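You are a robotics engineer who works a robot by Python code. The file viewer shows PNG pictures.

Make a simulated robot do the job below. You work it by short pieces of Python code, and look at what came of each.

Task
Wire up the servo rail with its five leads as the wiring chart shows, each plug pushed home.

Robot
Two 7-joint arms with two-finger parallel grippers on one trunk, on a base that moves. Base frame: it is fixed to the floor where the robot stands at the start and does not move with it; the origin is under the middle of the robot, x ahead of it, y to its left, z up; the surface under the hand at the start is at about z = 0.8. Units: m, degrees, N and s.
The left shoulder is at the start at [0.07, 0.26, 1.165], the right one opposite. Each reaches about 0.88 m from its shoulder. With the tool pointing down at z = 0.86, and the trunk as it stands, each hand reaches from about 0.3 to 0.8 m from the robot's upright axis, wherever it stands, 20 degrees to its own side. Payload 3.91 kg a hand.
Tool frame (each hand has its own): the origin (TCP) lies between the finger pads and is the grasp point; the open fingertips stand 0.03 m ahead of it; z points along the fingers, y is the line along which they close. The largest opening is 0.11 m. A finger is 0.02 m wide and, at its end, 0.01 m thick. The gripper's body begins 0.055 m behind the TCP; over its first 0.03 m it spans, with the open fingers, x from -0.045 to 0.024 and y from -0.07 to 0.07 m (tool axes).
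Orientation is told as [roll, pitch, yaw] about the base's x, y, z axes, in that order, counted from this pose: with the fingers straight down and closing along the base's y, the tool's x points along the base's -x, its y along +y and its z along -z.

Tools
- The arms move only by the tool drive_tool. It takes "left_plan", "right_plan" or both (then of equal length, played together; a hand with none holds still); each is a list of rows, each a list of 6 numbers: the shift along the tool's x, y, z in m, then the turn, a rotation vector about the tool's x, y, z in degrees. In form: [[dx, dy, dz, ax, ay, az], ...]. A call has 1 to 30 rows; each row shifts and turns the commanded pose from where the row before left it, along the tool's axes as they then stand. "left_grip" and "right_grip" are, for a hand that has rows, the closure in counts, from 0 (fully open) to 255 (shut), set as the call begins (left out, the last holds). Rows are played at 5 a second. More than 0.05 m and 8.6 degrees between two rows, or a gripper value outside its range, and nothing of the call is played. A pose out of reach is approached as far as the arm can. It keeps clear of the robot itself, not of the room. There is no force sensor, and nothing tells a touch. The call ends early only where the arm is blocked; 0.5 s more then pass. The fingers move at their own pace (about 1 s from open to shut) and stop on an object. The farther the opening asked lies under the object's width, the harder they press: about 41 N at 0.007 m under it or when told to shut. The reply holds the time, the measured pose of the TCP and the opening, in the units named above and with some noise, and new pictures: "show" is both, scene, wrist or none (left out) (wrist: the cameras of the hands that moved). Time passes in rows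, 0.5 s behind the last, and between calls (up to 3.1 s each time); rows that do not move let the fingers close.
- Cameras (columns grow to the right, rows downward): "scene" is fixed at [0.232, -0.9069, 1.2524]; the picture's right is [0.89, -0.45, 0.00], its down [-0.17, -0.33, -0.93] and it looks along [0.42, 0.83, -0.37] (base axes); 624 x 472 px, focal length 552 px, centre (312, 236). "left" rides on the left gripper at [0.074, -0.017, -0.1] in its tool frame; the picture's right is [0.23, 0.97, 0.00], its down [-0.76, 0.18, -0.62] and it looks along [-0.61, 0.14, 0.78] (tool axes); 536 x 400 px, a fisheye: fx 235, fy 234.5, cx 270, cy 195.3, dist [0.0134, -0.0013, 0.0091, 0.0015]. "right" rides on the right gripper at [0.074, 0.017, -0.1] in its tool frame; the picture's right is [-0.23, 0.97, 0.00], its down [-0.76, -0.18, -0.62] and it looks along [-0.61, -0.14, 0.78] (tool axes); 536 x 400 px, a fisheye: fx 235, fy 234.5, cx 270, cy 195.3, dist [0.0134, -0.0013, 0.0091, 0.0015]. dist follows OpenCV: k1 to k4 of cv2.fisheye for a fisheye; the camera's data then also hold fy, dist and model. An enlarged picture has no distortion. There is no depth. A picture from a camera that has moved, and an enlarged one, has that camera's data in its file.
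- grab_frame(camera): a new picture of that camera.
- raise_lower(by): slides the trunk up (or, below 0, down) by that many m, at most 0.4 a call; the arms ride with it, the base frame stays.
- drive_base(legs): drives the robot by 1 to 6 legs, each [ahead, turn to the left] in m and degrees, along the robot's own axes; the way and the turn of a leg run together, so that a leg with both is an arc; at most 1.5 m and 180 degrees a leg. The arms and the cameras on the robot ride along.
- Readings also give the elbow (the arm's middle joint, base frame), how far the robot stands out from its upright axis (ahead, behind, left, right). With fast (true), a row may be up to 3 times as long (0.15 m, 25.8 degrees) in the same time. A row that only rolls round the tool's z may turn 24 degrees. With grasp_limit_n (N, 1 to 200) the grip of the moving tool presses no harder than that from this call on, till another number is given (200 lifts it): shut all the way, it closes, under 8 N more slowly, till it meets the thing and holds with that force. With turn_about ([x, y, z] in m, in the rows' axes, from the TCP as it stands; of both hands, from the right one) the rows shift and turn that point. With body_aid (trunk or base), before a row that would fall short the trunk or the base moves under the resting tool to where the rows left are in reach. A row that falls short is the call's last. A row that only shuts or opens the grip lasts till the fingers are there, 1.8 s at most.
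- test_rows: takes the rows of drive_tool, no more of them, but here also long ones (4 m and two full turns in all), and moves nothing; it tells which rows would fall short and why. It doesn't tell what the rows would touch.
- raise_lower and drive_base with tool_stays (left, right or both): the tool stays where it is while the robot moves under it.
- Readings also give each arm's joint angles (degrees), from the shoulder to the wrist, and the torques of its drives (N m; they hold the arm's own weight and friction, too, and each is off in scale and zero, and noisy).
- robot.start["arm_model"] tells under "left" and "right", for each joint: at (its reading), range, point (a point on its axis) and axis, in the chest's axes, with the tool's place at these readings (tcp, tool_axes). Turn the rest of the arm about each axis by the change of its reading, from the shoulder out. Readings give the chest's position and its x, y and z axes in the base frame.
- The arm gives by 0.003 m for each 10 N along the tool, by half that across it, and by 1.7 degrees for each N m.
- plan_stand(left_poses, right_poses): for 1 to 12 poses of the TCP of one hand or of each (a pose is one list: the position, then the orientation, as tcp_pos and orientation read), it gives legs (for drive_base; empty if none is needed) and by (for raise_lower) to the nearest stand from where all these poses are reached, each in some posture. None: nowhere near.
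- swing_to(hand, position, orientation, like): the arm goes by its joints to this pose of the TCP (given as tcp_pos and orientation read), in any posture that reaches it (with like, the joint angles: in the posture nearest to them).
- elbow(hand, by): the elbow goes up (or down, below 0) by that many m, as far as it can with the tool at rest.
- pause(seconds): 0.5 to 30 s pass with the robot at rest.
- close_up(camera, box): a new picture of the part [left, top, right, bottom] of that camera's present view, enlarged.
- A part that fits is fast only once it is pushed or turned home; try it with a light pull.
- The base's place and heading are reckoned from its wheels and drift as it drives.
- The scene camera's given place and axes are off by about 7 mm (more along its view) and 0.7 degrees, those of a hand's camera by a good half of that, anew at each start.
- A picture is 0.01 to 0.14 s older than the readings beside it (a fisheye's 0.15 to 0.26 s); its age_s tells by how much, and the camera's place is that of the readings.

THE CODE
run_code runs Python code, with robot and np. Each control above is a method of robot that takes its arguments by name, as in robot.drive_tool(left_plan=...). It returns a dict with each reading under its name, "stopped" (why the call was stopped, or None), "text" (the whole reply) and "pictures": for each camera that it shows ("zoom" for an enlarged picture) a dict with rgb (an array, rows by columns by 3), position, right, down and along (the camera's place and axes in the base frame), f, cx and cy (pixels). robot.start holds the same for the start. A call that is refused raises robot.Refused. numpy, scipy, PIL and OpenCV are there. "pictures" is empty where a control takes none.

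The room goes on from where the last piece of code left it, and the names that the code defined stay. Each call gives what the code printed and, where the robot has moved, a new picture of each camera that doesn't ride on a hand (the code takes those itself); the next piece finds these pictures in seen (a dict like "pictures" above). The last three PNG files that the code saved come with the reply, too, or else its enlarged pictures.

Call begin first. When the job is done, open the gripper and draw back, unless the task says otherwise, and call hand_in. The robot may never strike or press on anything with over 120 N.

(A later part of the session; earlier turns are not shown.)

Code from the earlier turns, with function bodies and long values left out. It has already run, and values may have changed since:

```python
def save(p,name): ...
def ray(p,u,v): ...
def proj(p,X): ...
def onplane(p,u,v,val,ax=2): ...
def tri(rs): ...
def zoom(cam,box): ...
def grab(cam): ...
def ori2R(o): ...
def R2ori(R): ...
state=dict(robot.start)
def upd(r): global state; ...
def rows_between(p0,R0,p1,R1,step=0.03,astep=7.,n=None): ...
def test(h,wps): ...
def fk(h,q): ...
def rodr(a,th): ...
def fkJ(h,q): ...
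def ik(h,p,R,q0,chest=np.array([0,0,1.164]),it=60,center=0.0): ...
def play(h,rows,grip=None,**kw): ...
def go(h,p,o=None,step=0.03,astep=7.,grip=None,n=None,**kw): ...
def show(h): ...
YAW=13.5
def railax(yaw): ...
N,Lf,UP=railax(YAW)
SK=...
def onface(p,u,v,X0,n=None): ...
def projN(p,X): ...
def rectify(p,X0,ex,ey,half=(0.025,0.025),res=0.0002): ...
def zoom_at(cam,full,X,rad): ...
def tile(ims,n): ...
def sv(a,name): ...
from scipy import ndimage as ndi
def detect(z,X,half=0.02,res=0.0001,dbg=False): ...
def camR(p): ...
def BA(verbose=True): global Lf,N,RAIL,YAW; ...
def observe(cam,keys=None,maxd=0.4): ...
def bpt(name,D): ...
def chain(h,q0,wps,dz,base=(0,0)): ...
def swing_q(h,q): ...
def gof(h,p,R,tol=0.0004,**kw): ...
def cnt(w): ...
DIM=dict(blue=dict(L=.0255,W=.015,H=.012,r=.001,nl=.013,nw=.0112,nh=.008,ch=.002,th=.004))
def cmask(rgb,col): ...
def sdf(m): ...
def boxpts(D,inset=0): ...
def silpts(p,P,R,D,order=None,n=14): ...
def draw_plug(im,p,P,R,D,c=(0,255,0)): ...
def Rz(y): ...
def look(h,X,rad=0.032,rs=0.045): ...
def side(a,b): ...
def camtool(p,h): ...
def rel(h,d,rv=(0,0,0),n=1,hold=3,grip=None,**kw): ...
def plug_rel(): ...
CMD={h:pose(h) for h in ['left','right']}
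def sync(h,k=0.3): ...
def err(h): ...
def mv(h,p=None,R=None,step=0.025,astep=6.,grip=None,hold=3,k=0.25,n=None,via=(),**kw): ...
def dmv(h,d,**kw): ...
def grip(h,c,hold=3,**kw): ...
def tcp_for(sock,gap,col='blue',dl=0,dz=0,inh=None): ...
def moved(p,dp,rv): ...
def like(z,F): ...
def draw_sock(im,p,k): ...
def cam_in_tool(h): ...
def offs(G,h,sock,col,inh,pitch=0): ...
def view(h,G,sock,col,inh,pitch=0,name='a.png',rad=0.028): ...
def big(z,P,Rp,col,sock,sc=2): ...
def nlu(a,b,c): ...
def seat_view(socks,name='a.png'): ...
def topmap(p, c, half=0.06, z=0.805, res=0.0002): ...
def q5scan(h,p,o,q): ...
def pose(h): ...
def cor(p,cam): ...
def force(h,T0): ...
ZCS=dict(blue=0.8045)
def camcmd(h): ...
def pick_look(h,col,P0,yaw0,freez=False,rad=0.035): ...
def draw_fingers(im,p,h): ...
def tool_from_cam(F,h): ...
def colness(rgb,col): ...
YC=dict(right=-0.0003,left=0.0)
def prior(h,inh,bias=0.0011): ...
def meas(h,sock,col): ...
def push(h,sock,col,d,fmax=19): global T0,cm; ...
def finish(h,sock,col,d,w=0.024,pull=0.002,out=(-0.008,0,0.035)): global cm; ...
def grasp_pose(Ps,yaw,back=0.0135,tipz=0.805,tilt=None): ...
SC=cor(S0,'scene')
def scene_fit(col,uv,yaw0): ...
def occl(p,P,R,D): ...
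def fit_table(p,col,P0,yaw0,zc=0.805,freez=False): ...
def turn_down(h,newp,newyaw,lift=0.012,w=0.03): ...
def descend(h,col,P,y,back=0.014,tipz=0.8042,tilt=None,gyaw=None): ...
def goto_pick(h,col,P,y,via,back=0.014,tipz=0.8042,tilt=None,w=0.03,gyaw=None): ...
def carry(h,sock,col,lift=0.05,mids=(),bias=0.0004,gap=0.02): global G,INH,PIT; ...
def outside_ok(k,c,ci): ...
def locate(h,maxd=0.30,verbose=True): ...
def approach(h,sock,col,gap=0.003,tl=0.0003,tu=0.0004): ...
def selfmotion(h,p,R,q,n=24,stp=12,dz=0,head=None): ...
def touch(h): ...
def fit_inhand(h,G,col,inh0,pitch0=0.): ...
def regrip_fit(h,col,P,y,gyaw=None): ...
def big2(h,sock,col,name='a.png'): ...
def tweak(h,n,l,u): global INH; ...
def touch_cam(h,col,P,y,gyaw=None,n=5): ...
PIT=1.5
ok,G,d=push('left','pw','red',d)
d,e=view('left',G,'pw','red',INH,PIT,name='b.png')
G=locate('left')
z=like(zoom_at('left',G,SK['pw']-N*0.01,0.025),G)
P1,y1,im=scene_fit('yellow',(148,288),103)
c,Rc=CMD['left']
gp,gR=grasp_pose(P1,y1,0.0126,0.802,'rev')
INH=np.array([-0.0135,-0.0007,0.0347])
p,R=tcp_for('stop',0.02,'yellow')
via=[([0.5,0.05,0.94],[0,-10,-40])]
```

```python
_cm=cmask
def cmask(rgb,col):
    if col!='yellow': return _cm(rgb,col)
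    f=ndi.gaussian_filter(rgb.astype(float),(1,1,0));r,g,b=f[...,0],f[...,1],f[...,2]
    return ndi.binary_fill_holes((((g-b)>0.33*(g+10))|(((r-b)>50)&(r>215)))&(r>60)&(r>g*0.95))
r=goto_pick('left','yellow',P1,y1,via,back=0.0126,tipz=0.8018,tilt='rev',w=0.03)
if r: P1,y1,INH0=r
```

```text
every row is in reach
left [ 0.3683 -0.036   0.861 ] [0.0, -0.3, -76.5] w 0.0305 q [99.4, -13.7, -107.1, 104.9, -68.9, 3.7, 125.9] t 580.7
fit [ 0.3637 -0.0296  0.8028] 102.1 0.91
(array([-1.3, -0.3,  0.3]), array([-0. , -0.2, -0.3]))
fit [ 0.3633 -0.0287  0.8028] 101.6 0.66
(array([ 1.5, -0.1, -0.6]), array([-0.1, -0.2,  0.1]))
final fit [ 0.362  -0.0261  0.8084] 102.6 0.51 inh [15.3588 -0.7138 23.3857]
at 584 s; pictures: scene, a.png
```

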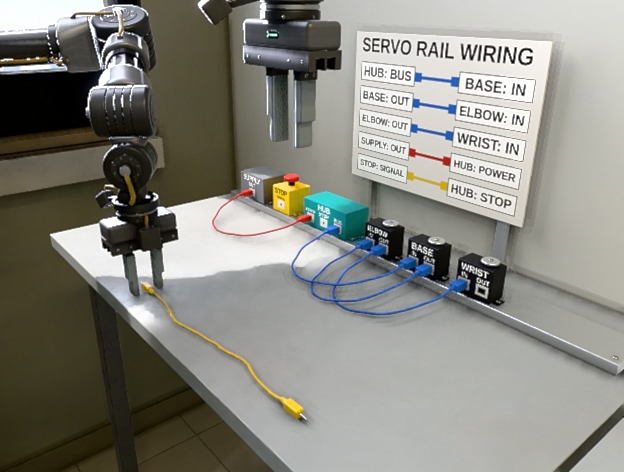

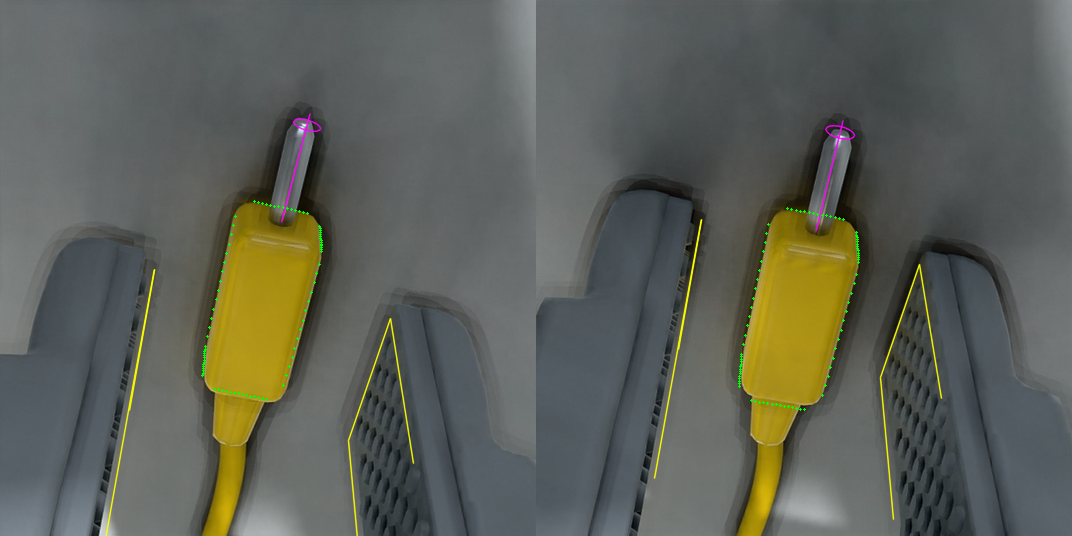

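```python
DIM['yellow']['nl']=0.0143
tg=nlu(0.49,0.075,0)
Pn=turn_down('left',tg[:2],-52,lift=0.012,w=0.03)
Pn=Pn*[1,1,0]+[0,0,.803]
F=camcmd('left');z=like(zoom_at('left',F,Pn,0.06),F);save(z,'a.png')
```

```text
left [ 0.3651 -0.0416  0.8311] [0.2, -0.1, -78.3] w 0.0105 q [96.0, -15.5, -109.9, 102.3, -67.7, 1.0, 123.3] t 585.5
(array([-0.2,  0.1,  0.7]), array([ 0.1, -0. ,  0.2]))
left [0.4639 0.1788 0.8671] [-0.1, -0.1, 128.2] w 0.0306 q [109.4, 13.4, -126.7, 110.2, -54.2, 7.5, -54.4] t 598.4
at 598 s; pictures: scene, a.png
```

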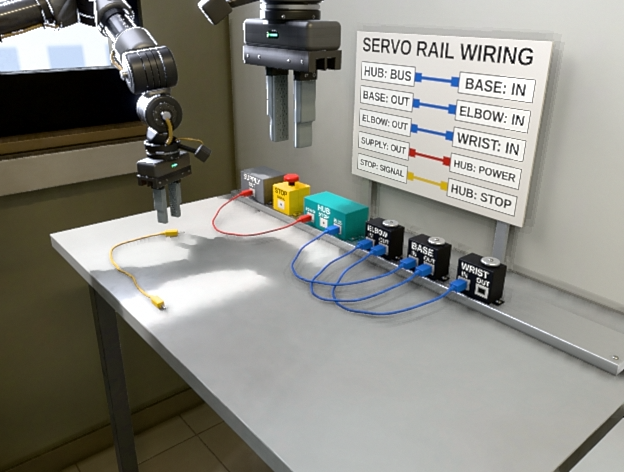

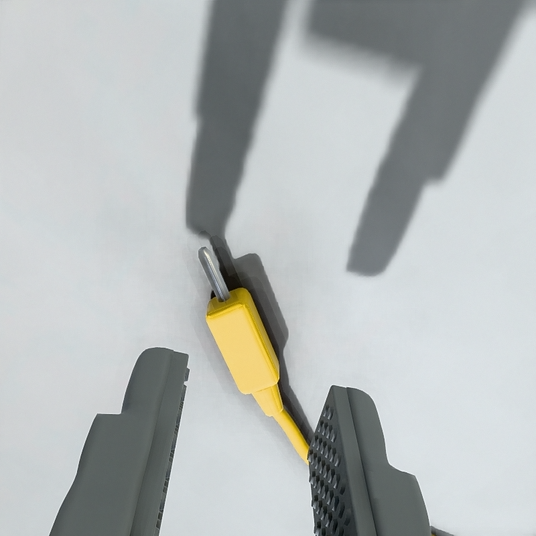

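```python
c=onplane(z,243,340,0.805);P1,y1,e=fit_table(z,'yellow',c+railax(-20)[0]*0.0127,-20,zc=ZCS['yellow']);print(P1,y1,e)
c=CMD['left'][0]
via=[(c+[-0.0,0,0.03],[0,0,180]),(c+[-0.0,0,0.03],[0,-5,260]),(c+[-0.01,0,0.02],[0,-15,315])]
r=goto_pick('left','yellow',P1,y1,via,w=0.026,tipz=0.8048,back=0.0142)
if r:
    P1,y1,INH0=r;show('left')
    INH0=touch_cam('left','yellow',P1,y1)
    P_,y_,e,z=pick_look('left','yellow',P1,y1,freez=True);sv(draw_plug(z['rgb'].copy(),z,P_,Rz(y_),DIM['yellow']),'b.png')
```

```text
[0.478  0.176  0.8028] -17.61057054727574 0.7230261746849681
every row is in reach
left [0.4539 0.184  0.8624] [0.3, -19.9, -17.7] w 0.0259 q [97.9, 24.4, -110.9, 125.2, -66.5, -23.4, 164.6] t 607.6
fit [0.4756 0.1774 0.8028] -18.2 0.55
(array([0.2, 0. , 0.3]), array([0.2, 0. , 0.2]))
fit [0.4756 0.1767 0.8028] -18.0 0.73
(array([-0. , -0.9, -0.4]), array([0.3, 0. , 0.1]))
final fit [0.4728 0.1776 0.8044] -17.4 0.63 inh [-10.4407  -0.0636  34.1748]
left [0.4525 0.1834 0.8326] [0.3, -19.9, -18.0] w 0.0259 q [93.6, 24.5, -112.7, 123.1, -64.1, -27.5, 160.9] t 610.6
fit [0.4727 0.1776 0.8045] -17.5 0.61 inh [-10.4037  -0.0636  34.1127] up -28.497199703084945
fit [0.4729 0.1773 0.805 ] -17.5 0.56 inh [-11.1989  -0.2855  32.8236] up -27.013871017221526
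   moved 1.82 F [-0.9  0.6 -0.3]
fit [0.4727 0.1774 0.8046] -17.6 0.62 inh [-11.2097  -0.3007  32.119 ] up -26.348031256091307
   moved 0.55 F [-1.3  1.5  0. ]
fit [0.4729 0.1773 0.8035] -17.6 0.63 inh [-11.3793  -0.2693  32.3563] up -26.513035136786485
   moved 0.0 F [-0.7  0.8 -1.5]
fit [0.4729 0.1774 0.8025] -17.5 0.53 inh [-11.35    -0.2284  32.3192] up -26.48815474273291
   moved -0.0 F [-1.6 -0.5 -4.6]
fit [0.4731 0.1773 0.8029] -17.6 0.66 inh [-11.479   -0.2309  32.4752] up -26.590686680814322
at 616 s; pictures: scene, a.png, b.png
```

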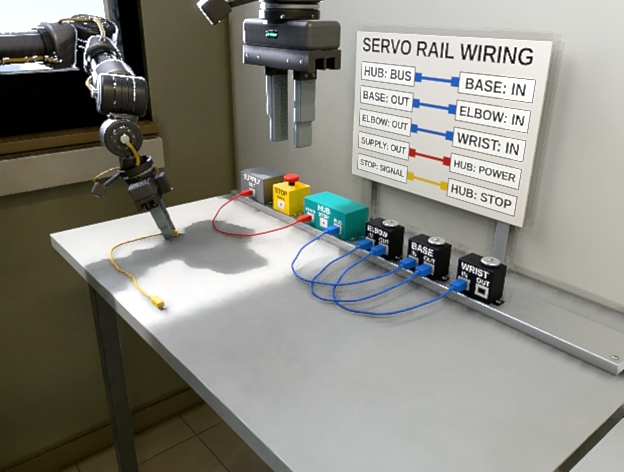

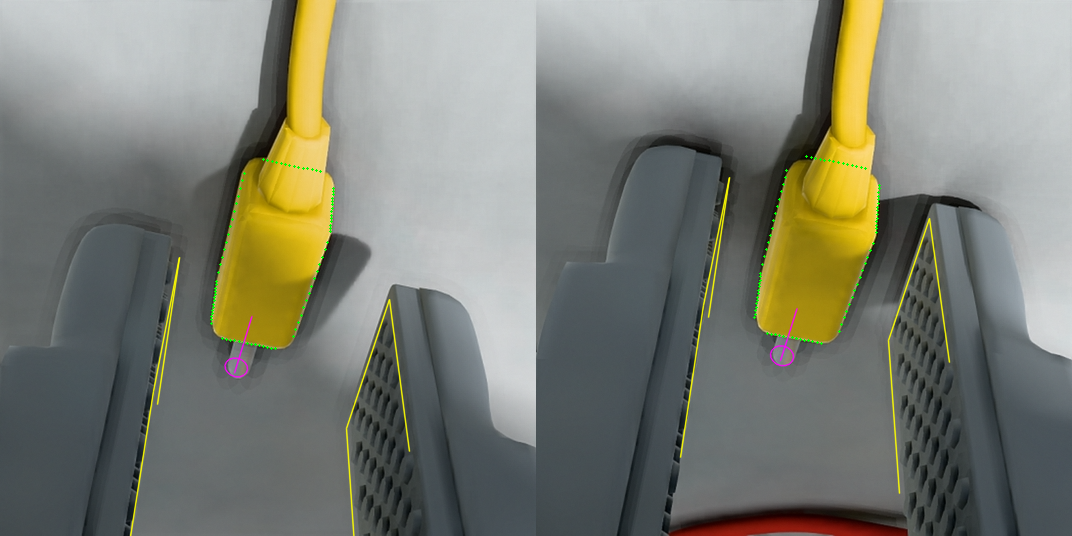

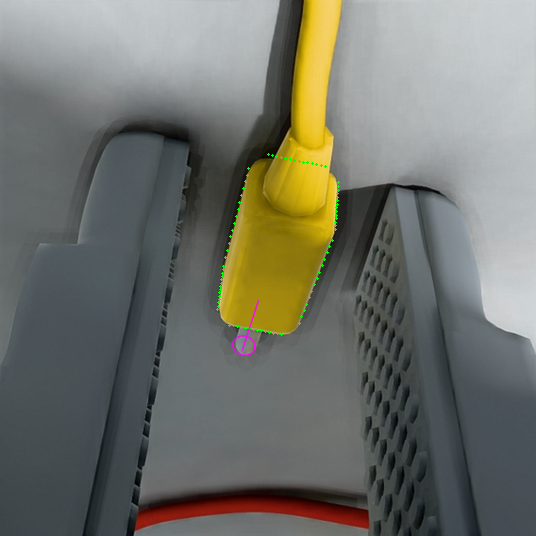

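```python
YC['left']=-0.0008
carry('left','stop','yellow',lift=0.07,mids=[(nlu(0.56,0.04,0.905),[0,-20,-10])],bias=-0.0021)
big2('left','stop','yellow','c.png')
```

```text
left [0.4508 0.1845 0.8307] [-0.2, -20.3, -18.0] w 0.0106 q [93.2, 24.9, -112.6, 123.2, -63.6, -28.1, 160.3] t 618.1
every row is in reach
left [0.6503 0.152  0.8628] [-0.1, -20.0, 12.4] w 0.0106 q [95.0, 5.2, -111.2, 70.2, -65.9, -7.5, 162.9] t 624.5
(array([-0.6, -0.1, -0.1]), array([-0.1, -0. , -0.1]))
locate {'sup': 31, 'stop': 22, 'pw': 34, 'hs': 48, 'bus': 30} shift NLU [-0.5 -0.8  0.4] rot [-0.04  0.12  0.12] med 0.029
inhand [-10.24  -0.8   35.92] front edge shift -3.0 up -30.25
tip-socket NLU mm [-21.43  -1.04  -1.77] rpy [-0.4  0.1  0. ]
tip [-21.43  -1.04  -1.77]
[[-4.7, 14.4], [25.3, 4.9], [-2.6, 21.0]]
[[13.2, -3.5], [-9.4, -4.3], [-0.5, -15.2]]
at 625 s; pictures: scene, a.png, b.png, c.png
```

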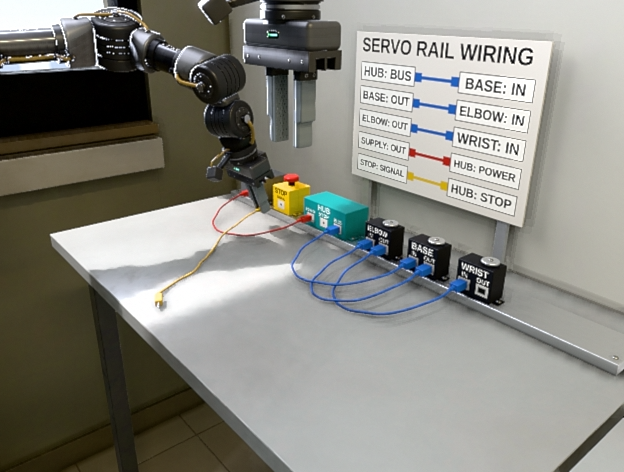

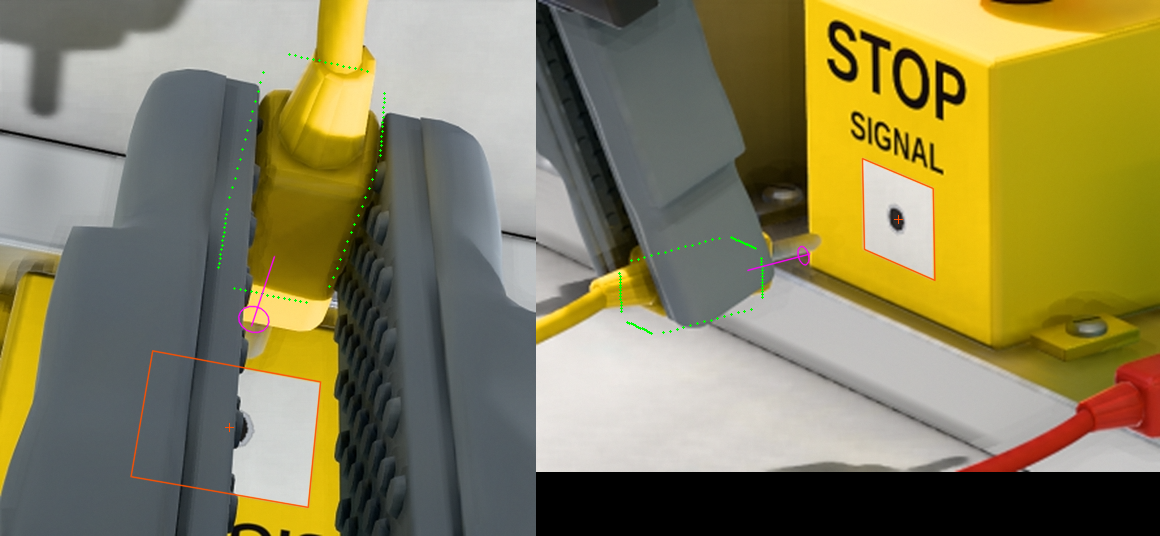

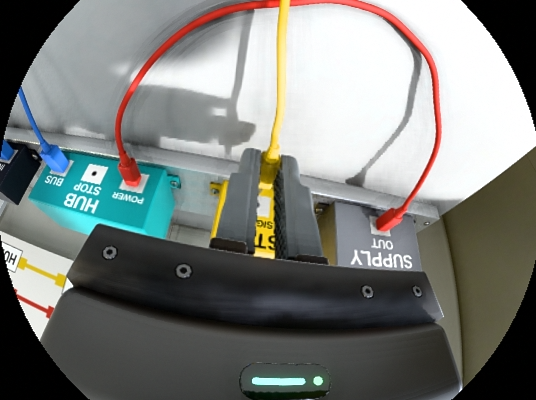

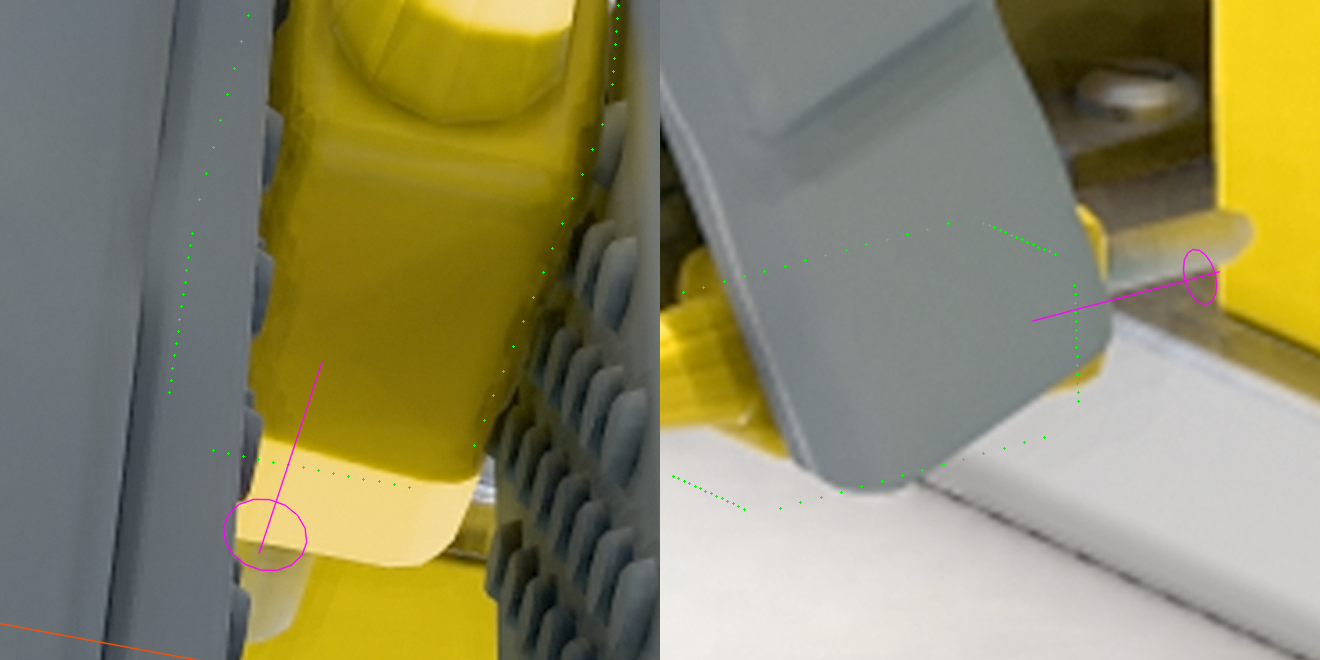

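```python
INH=prior('left',INH0,-0.0021);print(INH*1e3)
big2('left','stop','yellow','a.png')
```

```text
[-12.6896  -0.8     34.1781]
tip [-19.72  -1.02   0.7 ]
[[-4.7, 14.0], [25.2, 4.9], [-2.7, 21.2]]
[[13.2, -3.5], [-9.5, -4.2], [-0.4, -15.3]]
at 625 s; pictures: a.png
```

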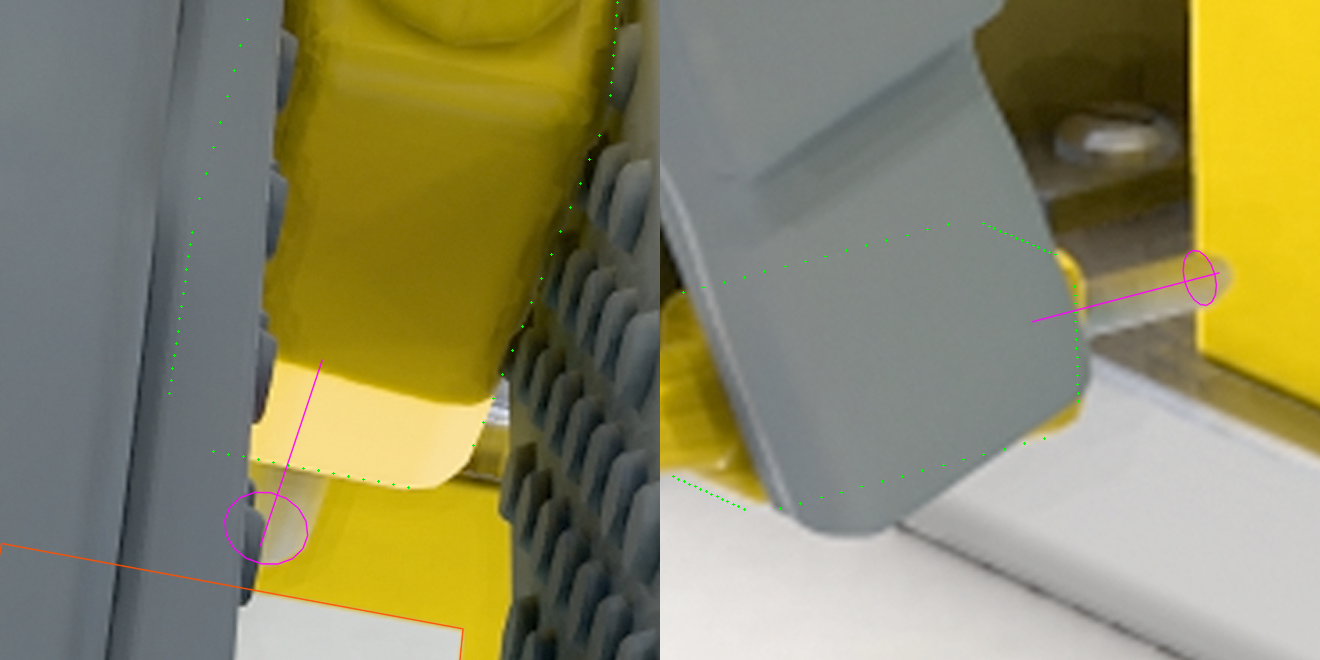

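```python
tweak('left',0.45,0.0,-0.3)
G,d,e=approach('left','stop','yellow',gap=0.003,tl=0.00025,tu=0.0003)
def big2(h,sock,col,name='a.png',ahead=0.0):
    d,e,P,Rp=offs(G,h,sock,col,INH,PIT);print('tip',(d*1e3).round(2));C=P+N*ahead
    z=like(zoom_at(h,G,C,0.01),G);zs=cor(zoom_at('scene',SC,C,0.01),'scene')
    def crop(z,X,sc,half=330):
        im=big(z,P,Rp,col,sock,sc);u=(projN(z,X)*sc).astype(int);im=np.pad(im,((half,half),(half,half),(0,0)))
        print([((projN(z,P+v*0.001)-projN(z,P))*sc).round(1).tolist() for v in (N,Lf,UP)])
        return im[u[1]:u[1]+2*half,u[0]:u[0]+2*half]
    sv(side(crop(z,C,2),crop(zs,C,3)),name)
big2('left','stop','yellow',ahead=0.005);show('left')
```

```text
INH [-13.0106  -0.7982  34.6134] up -28.076110835513127
tip [-2.47  0.22  0.51] [-0.4  0.   0. ]
tip [-2.46  0.2   0.48] [-0.4  0.   0. ]
tip [-2.48  0.15  0.49] [-0.4  0.   0. ]
tip [-2.3   0.06 -0.78] [-0.4  0.1 -0. ]
tip [-2.15 -0.16  0.03] [-0.4  0.1  0. ]
tip [-2.15 -0.16  0.03]
[[-4.6, 14.0], [25.2, 4.9], [-2.7, 21.1]]
[[13.0, -3.4], [-9.5, -4.2], [-0.4, -15.1]]
left [0.6676 0.156  0.8619] [-0.1, -20.0, 12.4] w 0.0106 q [94.5, 4.1, -111.8, 64.7, -64.9, -5.6, 159.1] t 630.6
at 631 s; pictures: scene, a.png
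```

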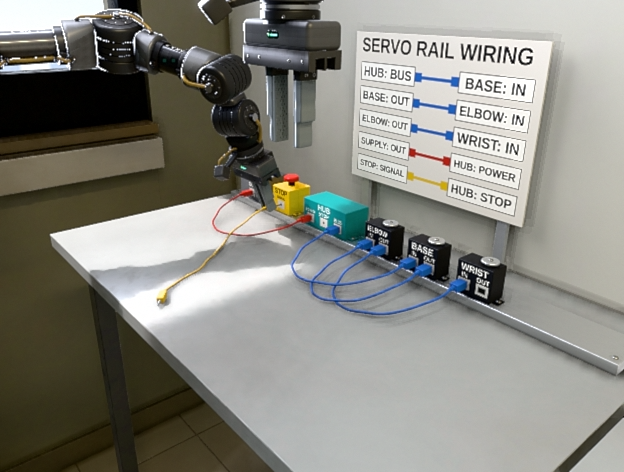

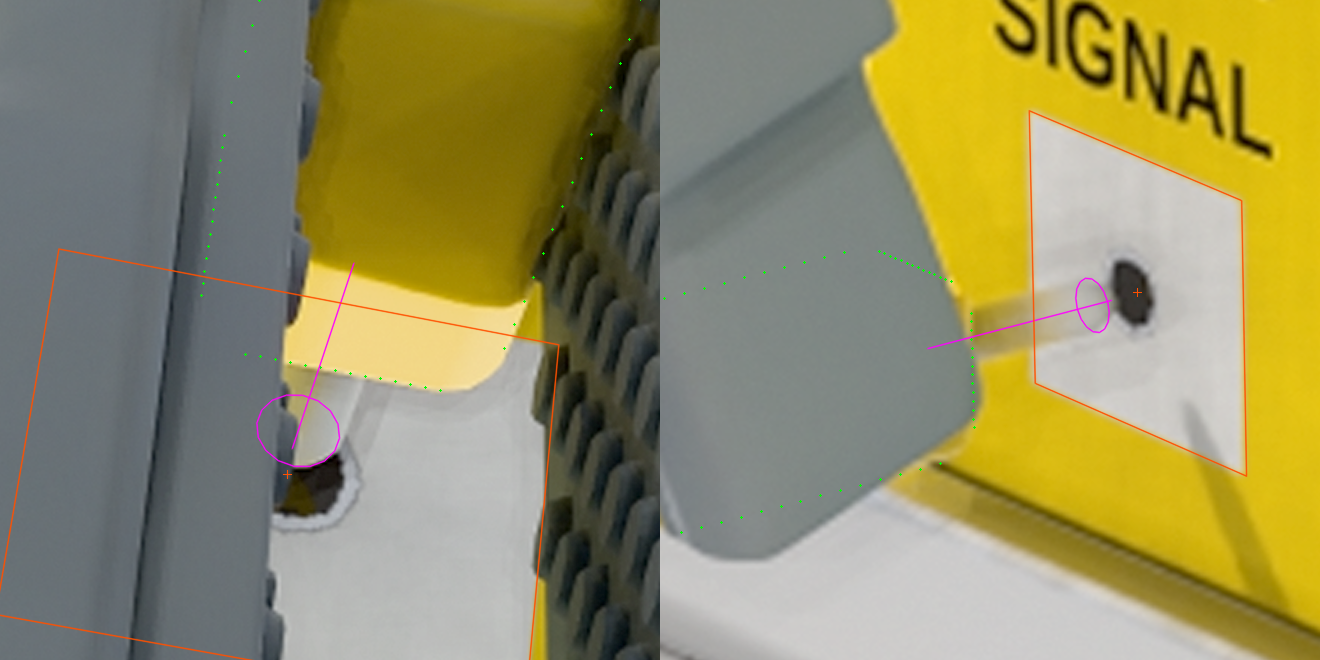

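```python
ok,G,d=push('left','stop','yellow',d);print(ok);show('left')
d,e=view('left',G,'stop','yellow',INH,PIT,name='b.png')
save(zoom('scene',[220,130,330,225]),'a.png')
```

```text
cmd 2.9 tip [ 1.5 -0.   0. ] [-0.3  0.   0. ] F [ 1.9 -0.8 -1. ]
cmd 5.9 tip [ 3.6 -0.1  0.1] [-0.3  0.2  0. ] F [ 2.6 -1.1 -0.6]
cmd 8.9 tip [ 6.6 -0.1  0.1] [-0.3  0.2  0. ] F [ 3.3 -0.2  1. ]
cmd 11.9 tip [ 8.2 -0.1  0.1] [-0.3  0.3 -0.1] F [ 6.6 -0.4  0.5]
cmd 14.9 tip [ 9.5 -0.1  0.1] [-0.2  0.6  0. ] F [11.  -2.1  0.4]
cmd 17.9 tip [13.  -0.1  0.1] [-0.3  0.5 -0. ] F [10.2 -1.  -1. ]
cmd 19.9 tip [13.7 -0.1  0.1] [-0.3  0.6 -0.1] F [10.9 -0.6  0.1]
cmd 21.9 tip [13.7 -0.1  0. ] [-0.2  0.9 -0.1] F [18.1 -2.3  1.6]
True
left [0.6829 0.1603 0.8647] [-0.1, -19.3, 12.2] w 0.0106 q [93.8, 1.8, -112.6, 56.7, -64.4, -1.7, 154.1] t 641.2
tip-socket NLU mm [13.72 -0.1   0.02] rpy [-0.2  0.9 -0.1]
at 641 s; pictures: scene, b.png, a.png
```

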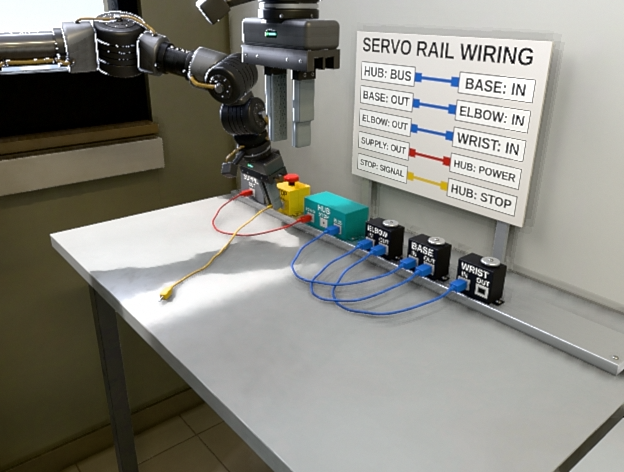

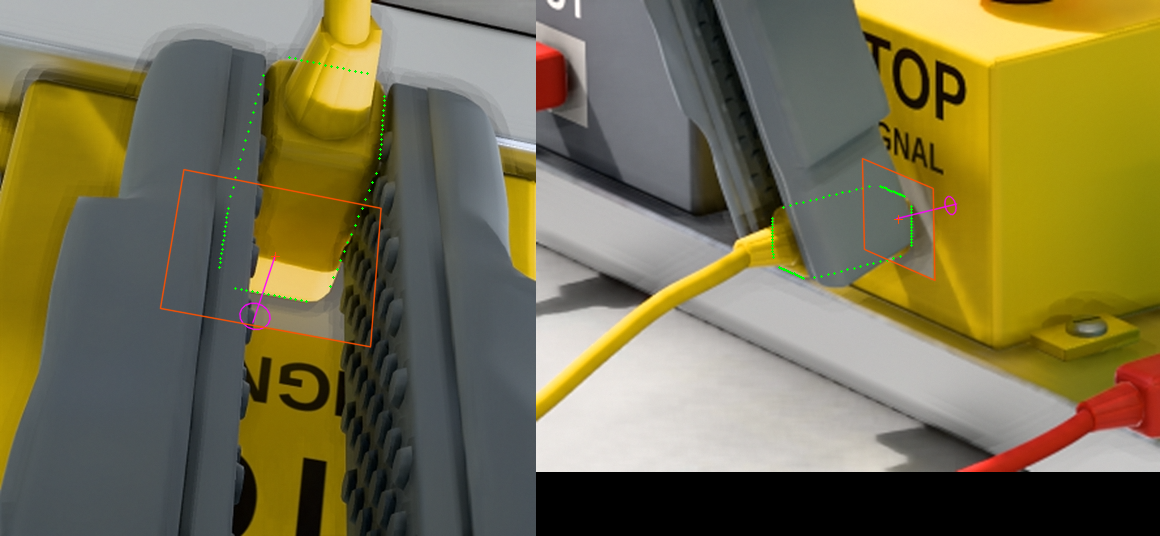

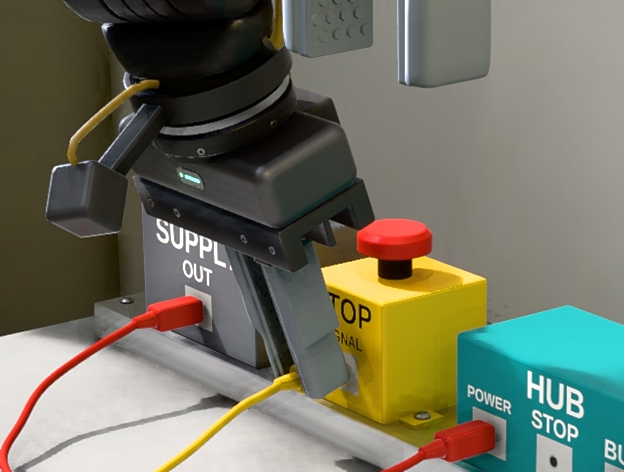

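```python
finish('left','stop','yellow',d,w=0.022,out=(-0.015,0,0.035))
seat_view([('stop','yellow')])
c,Rc=CMD['left'];mv('left',c+nlu(-0.08,0,0.04),[0,-20,0]);show('left')
P1,y1,im=scene_fit('yellow',(167,294),-130);sv(im,'b.png')
```

```text
cmd 11.7 tip [13.7 -0.1  0.2] [-0.4 -0.2  0. ] F [-6.9  1.2  3.4]
cmd 15.7 tip [13.7  0.   0.1] [-0.4  0.2 -0. ] F [2.1 0.4 1.6]
left [0.6678 0.1578 0.8982] [-0.2, -19.9, 12.4] w 0.0215 q [97.3, 4.6, -108.9, 65.2, -68.7, -4.3, 158.5] t 647.2
left [0.5899 0.1394 0.9395] [0.1, -20.1, -0.1] w 0.0215 q [102.7, 11.8, -104.5, 91.9, -72.5, -7.4, 164.5] t 648.7
scene fit [ 0.3842 -0.0791  0.8028] -128.4 0.51
at 649 s; pictures: scene, a.png, b.png
```

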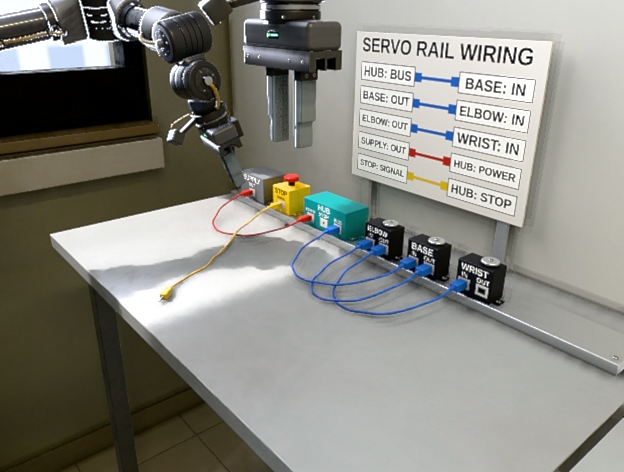

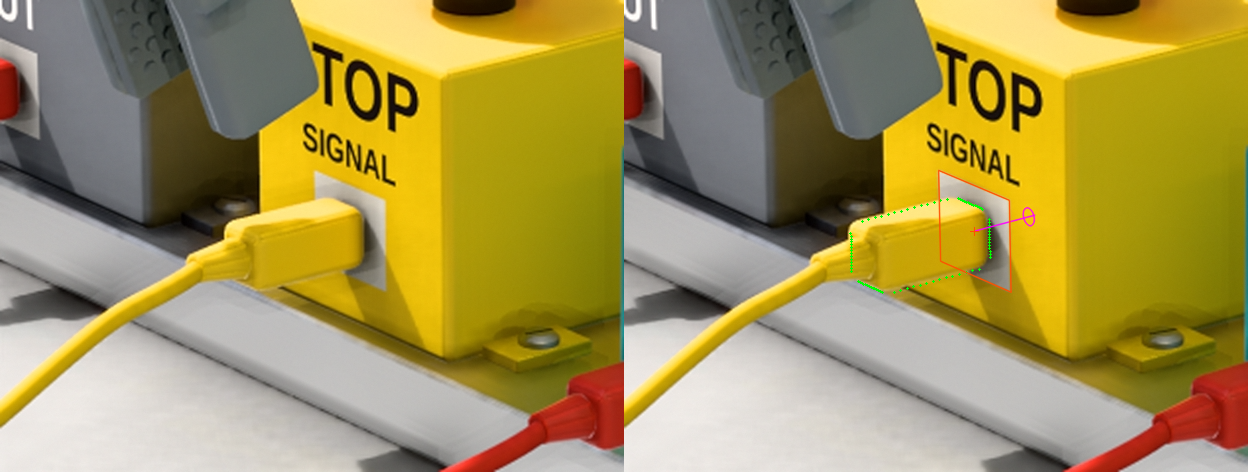

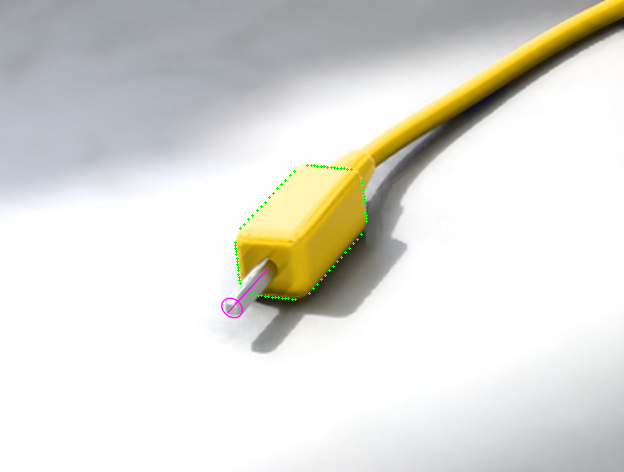

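```python
mv('left',[0.52,0.1,0.97],[0,-20,-40]);show('left')
r=upd(robot.drive_base(legs=[[0,-7]]));print(r['stopped'],state['robot x, y, heading'])
upd(robot.pause(seconds=0.6))
for h in CMD: CMD[h]=pose(h)
show('left');show('right')
gp,gR=grasp_pose(P1,y1,0.0142,0.804);p,R=tcp_for('hs',0.02,'yellow')
via=[([0.45,-0.02,0.92],[0,-20,-100])]
mids=[(nlu(0.45,-0.15,0.89),[0,-20,-85]),(nlu(0.56,-0.14,0.90),[0,-20,-35])]
print(test('left',via+[(gp+[0,0,.03],R2ori(gR)),(gp,R2ori(gR)),(gp+[0,0,.05],R2ori(gR))]+mids+[(p-N*0.03+[0,0,0.03],R2ori(R)),(p,R2ori(R)),(p+N*0.043,R2ori(R))]))
G=locate('left',maxd=0.45)
```

```text
left [0.5194 0.0995 0.9712] [0.3, -20.1, -39.7] w 0.0215 q [106.6, 17.0, -101.6, 108.4, -64.9, -2.0, 137.2] t 650.8
None [-0.0007, 0.0054, -1.4]
left [0.527  0.0372 0.9704] [0.1, -20.3, -47.0] w 0.0215 q [106.4, 17.2, -101.6, 108.3, -64.8, -1.9, 136.6] t 653.1
right [ 0.456  -0.3902  1.1296] [0.2, 0.0, 8.0] w 0.0307 q [147.7, 42.1, -134.7, 106.9, -78.4, 37.5, 132.8] t 653.1
every row is in reach
locate {'stop': 40, 'pw': 36, 'hs': 48, 'bus': 26, 'ein': 6} shift NLU [-0.  -1.1  1. ] rot [ 0.07  0.05 -0.02] med 0.044
at 653 s; pictures: scene, 2082_zoom.png, 2083_zoom.png, 2084_zoom.png
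```

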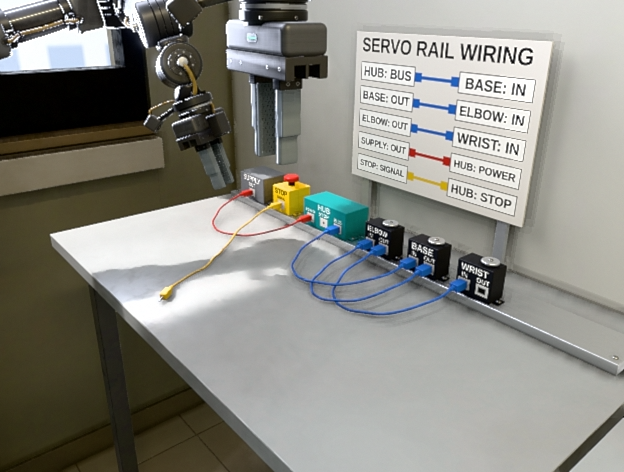

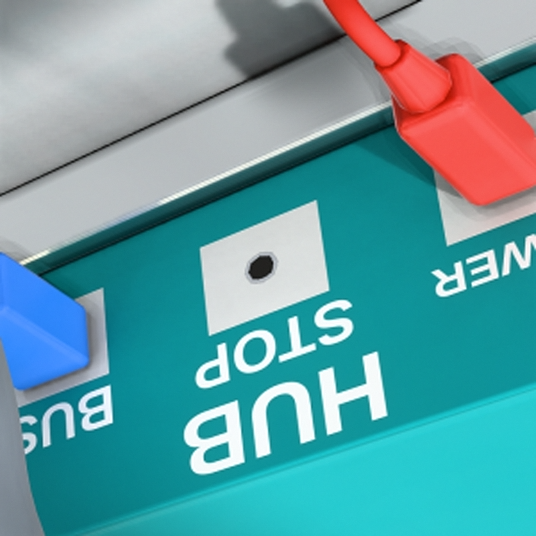

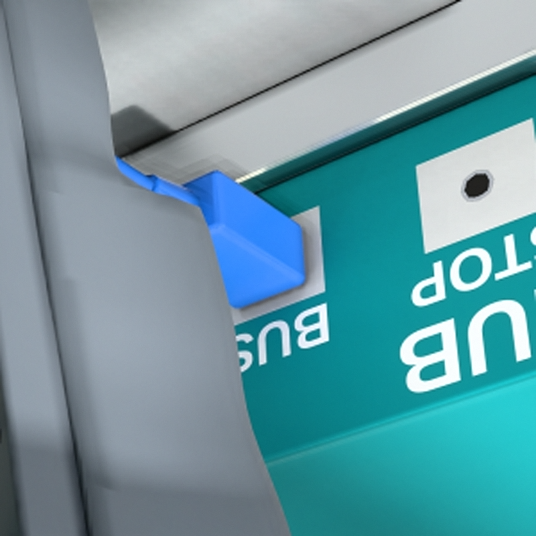

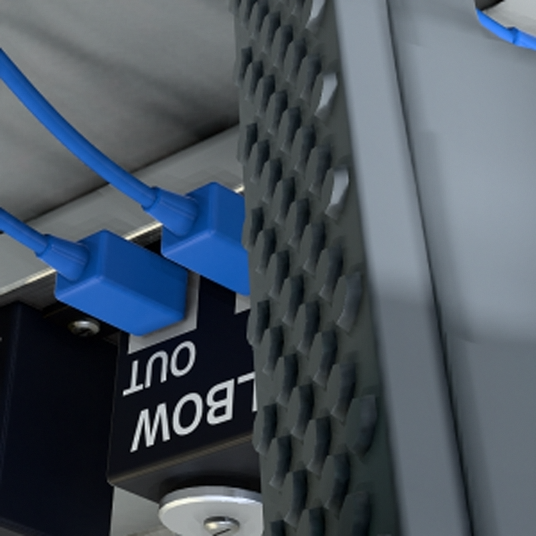

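```python
r=goto_pick('left','yellow',P1,y1,via,w=0.026,tipz=0.8048,back=0.0145)
if r:
    P1,y1,INH0=r;show('left')
    INH0=touch_cam('left','yellow',P1,y1)
    P_,y_,e,z=pick_look('left','yellow',P1,y1,freez=True);sv(draw_plug(z['rgb'].copy(),z,P_,Rz(y_),DIM['yellow']),'b.png')
```

```text
every row is in reach
left [ 0.4014 -0.0619  0.8626] [-0.2, -19.8, -128.6] w 0.0257 q [96.9, 2.2, -108.6, 103.3, -52.7, 11.2, 65.5] t 657.2
fit [ 0.3827 -0.0852  0.8028] -127.6 0.42
(array([ 0.2,  0.2, -0.8]), array([-0.1,  0.1, -0.2]))
fit [ 0.3827 -0.0853  0.8028] -127.4 1.2
(array([-1.4, -0.3,  0.6]), array([-0.2,  0.1,  0.1]))
final fit [ 0.384  -0.0836  0.8041] -127.8 0.77 inh [-11.3916  -0.0271  34.8683]
left [ 0.3965 -0.0662  0.8336] [0.0, -20.2, -127.3] w 0.0257 q [93.2, 1.4, -110.1, 101.8, -51.5, 8.0, 64.8] t 660.2
fit [ 0.3839 -0.0837  0.8041] -127.9 0.66 inh [-11.4942  -0.0446  34.8832] up -28.848225022762406
fit [ 0.3839 -0.0834  0.8043] -127.7 0.75 inh [-11.7288  -0.2039  33.7051] up -27.66090679916855
   moved 1.13 F [-2.3 -2.  -3. ]
fit [ 0.3839 -0.0831  0.804 ] -127.7 0.73 inh [-11.7242  -0.4073  32.9406] up -26.944103401615237
   moved 0.57 F [-1.1 -2.1 -4.1]
fit [ 0.3838 -0.0835  0.8028] -127.8 0.72 inh [-11.9697  -0.2741  33.3266] up -27.222921578594956
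   moved -0.03 F [-2.6 -0.2 -5.2]
fit [ 0.3837 -0.0832  0.8034] -127.8 0.6 inh [-11.8829  -0.4788  33.172 ] up -27.107315459600102
at 665 s; pictures: scene, a.png, b.png
```

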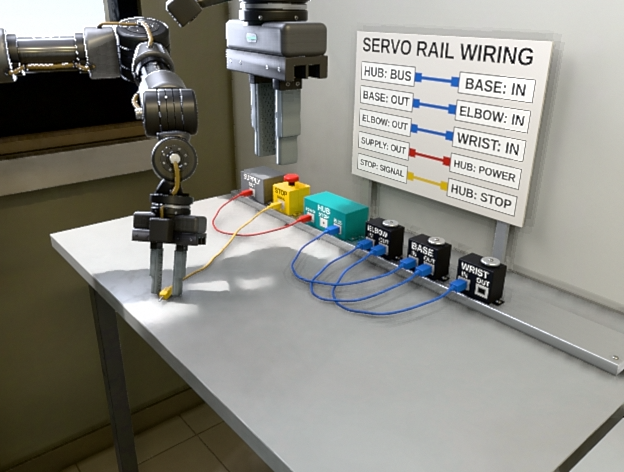

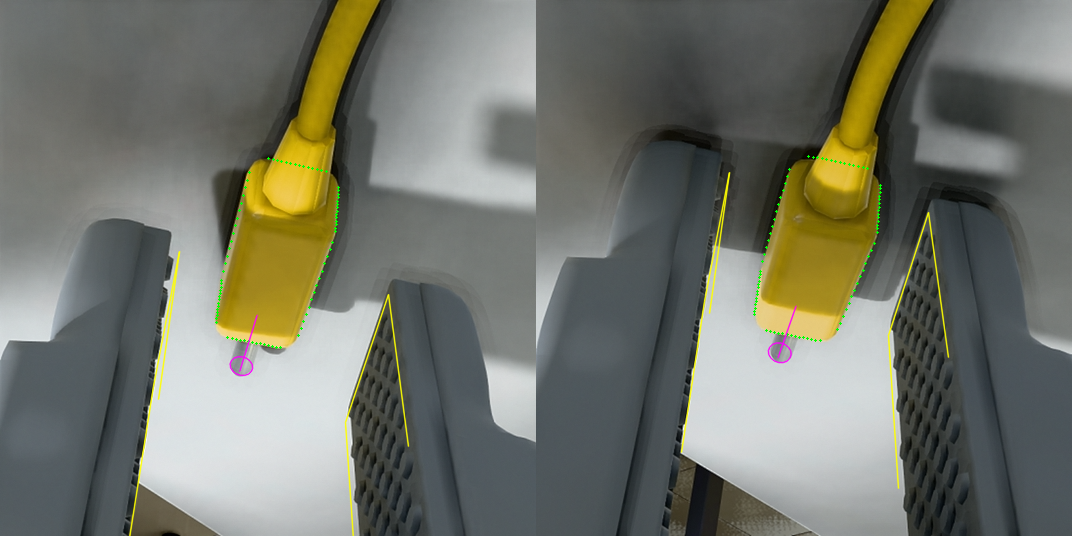

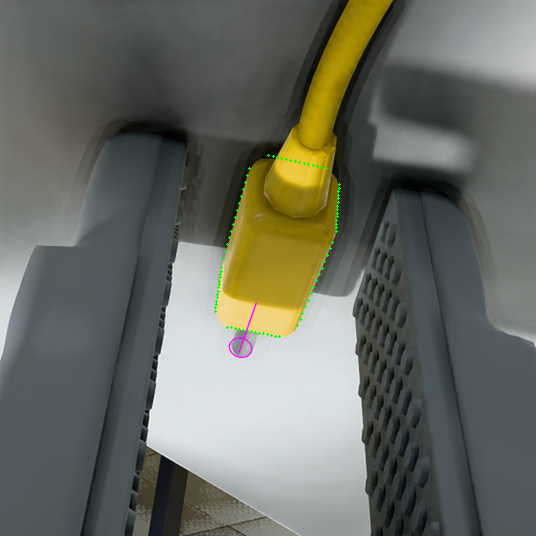

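```python
carry('left','hs','yellow',lift=0.045,mids=mids,bias=-0.0016)
big2('left','hs','yellow','c.png',ahead=0.002)
```

```text
left [ 0.3973 -0.0665  0.8312] [0.0, -20.2, -127.3] w 0.0107 q [93.0, 1.4, -110.2, 101.5, -51.5, 8.0, 64.6] t 666.6
every row is in reach
left [0.6818 0.0114 0.864 ] [-0.1, -20.2, 12.5] w 0.0109 q [91.4, -7.5, -106.1, 48.5, -72.0, -7.4, 161.1] t 675.7
(array([-0.2,  0.3,  0.7]), array([-0. , -0.2, -0. ]))
locate {'stop': 34, 'pw': 7, 'hs': 20, 'bus': 31, 'ein': 30, 'eout': 23} shift NLU [0.3 0.  1.5] rot [0.05 0.02 0.01] med 0.054
inhand [-13.05  -0.8   34.3 ] front edge shift 0.3 up -27.77
tip-socket NLU mm [-20.06   0.96   1.66] rpy [-0.2 -0.1  0.1]
tip [-20.06   0.96   1.66]
[[-4.7, 13.9], [25.2, 4.8], [-2.6, 21.3]]
[[13.6, -4.1], [-11.3, -5.1], [0.0, -16.4]]
at 676 s; pictures: scene, a.png, b.png, c.png
```

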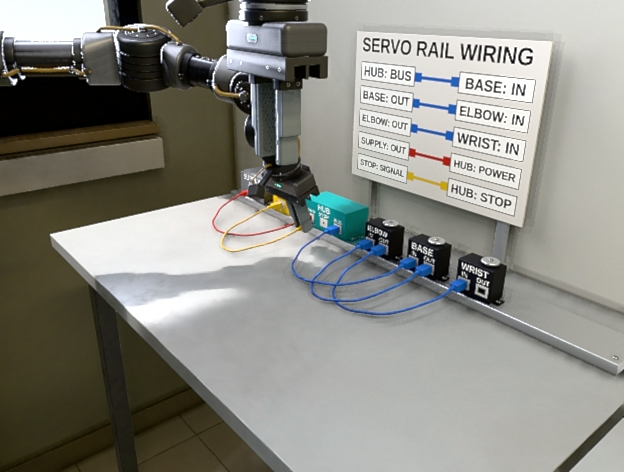

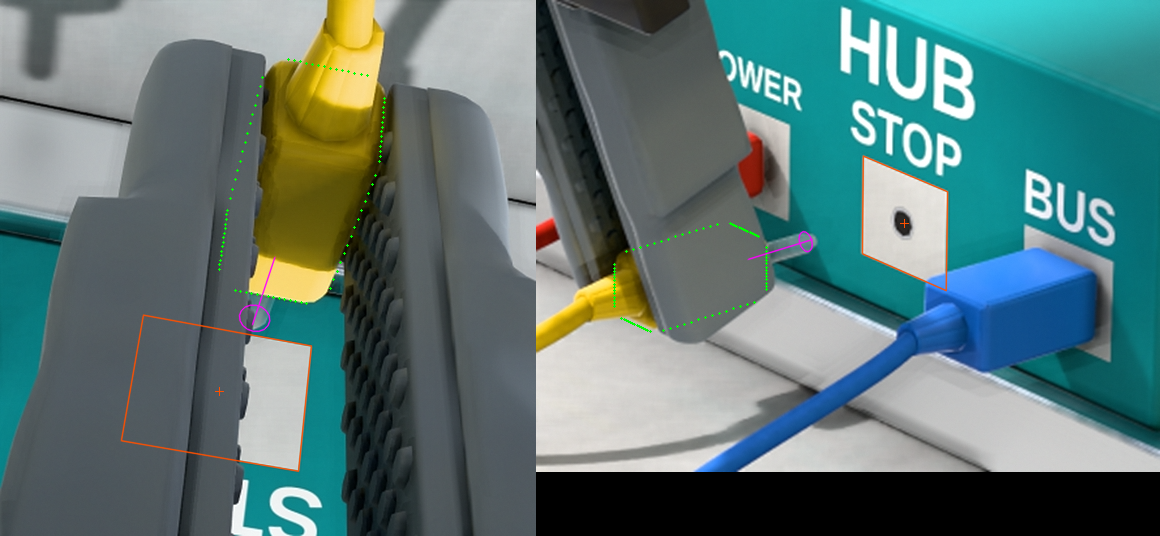

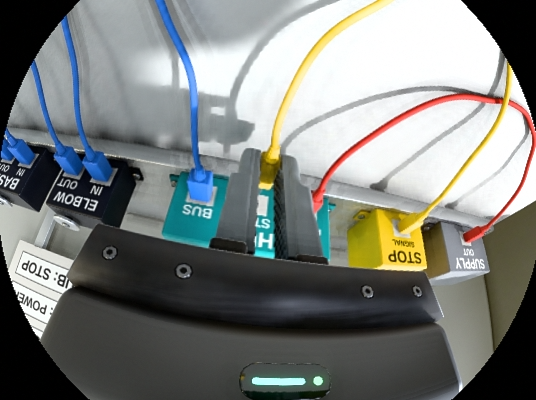

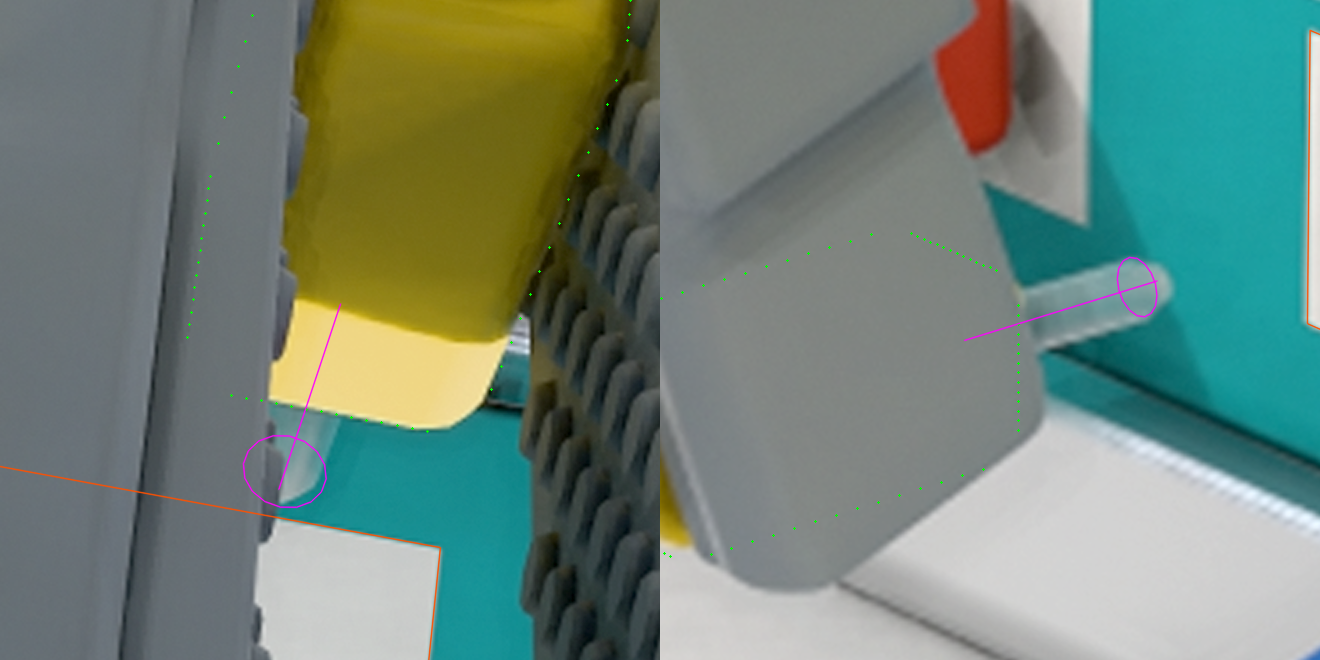

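```python
tweak('left',0.4,-0.1,-0.35)
G,d,e=approach('left','hs','yellow',gap=0.003,tl=0.00025,tu=0.0003)
big2('left','hs','yellow',ahead=0.005);show('left')
```

```text
INH [-13.3042  -0.8995  34.7631] up -28.11633425430193
tip [-2.84 -0.1   0.77] [-0.2 -0.2  0.1]
tip [-2.72 -0.46 -0.63] [-0.2 -0.2  0.1]
tip [-3.42 -0.1   0.07] [-0.2 -0.2  0.1]
tip [-3.42 -0.1   0.07]
[[-4.6, 13.8], [25.1, 4.8], [-2.6, 21.2]]
[[13.4, -4.1], [-11.3, -5.0], [0.1, -16.3]]
left [0.6967 0.0157 0.8627] [-0.1, -20.2, 12.5] w 0.0109 q [90.8, -9.7, -107.6, 40.7, -70.5, -4.6, 156.3] t 679.6
at 680 s; pictures: scene, a.png
```

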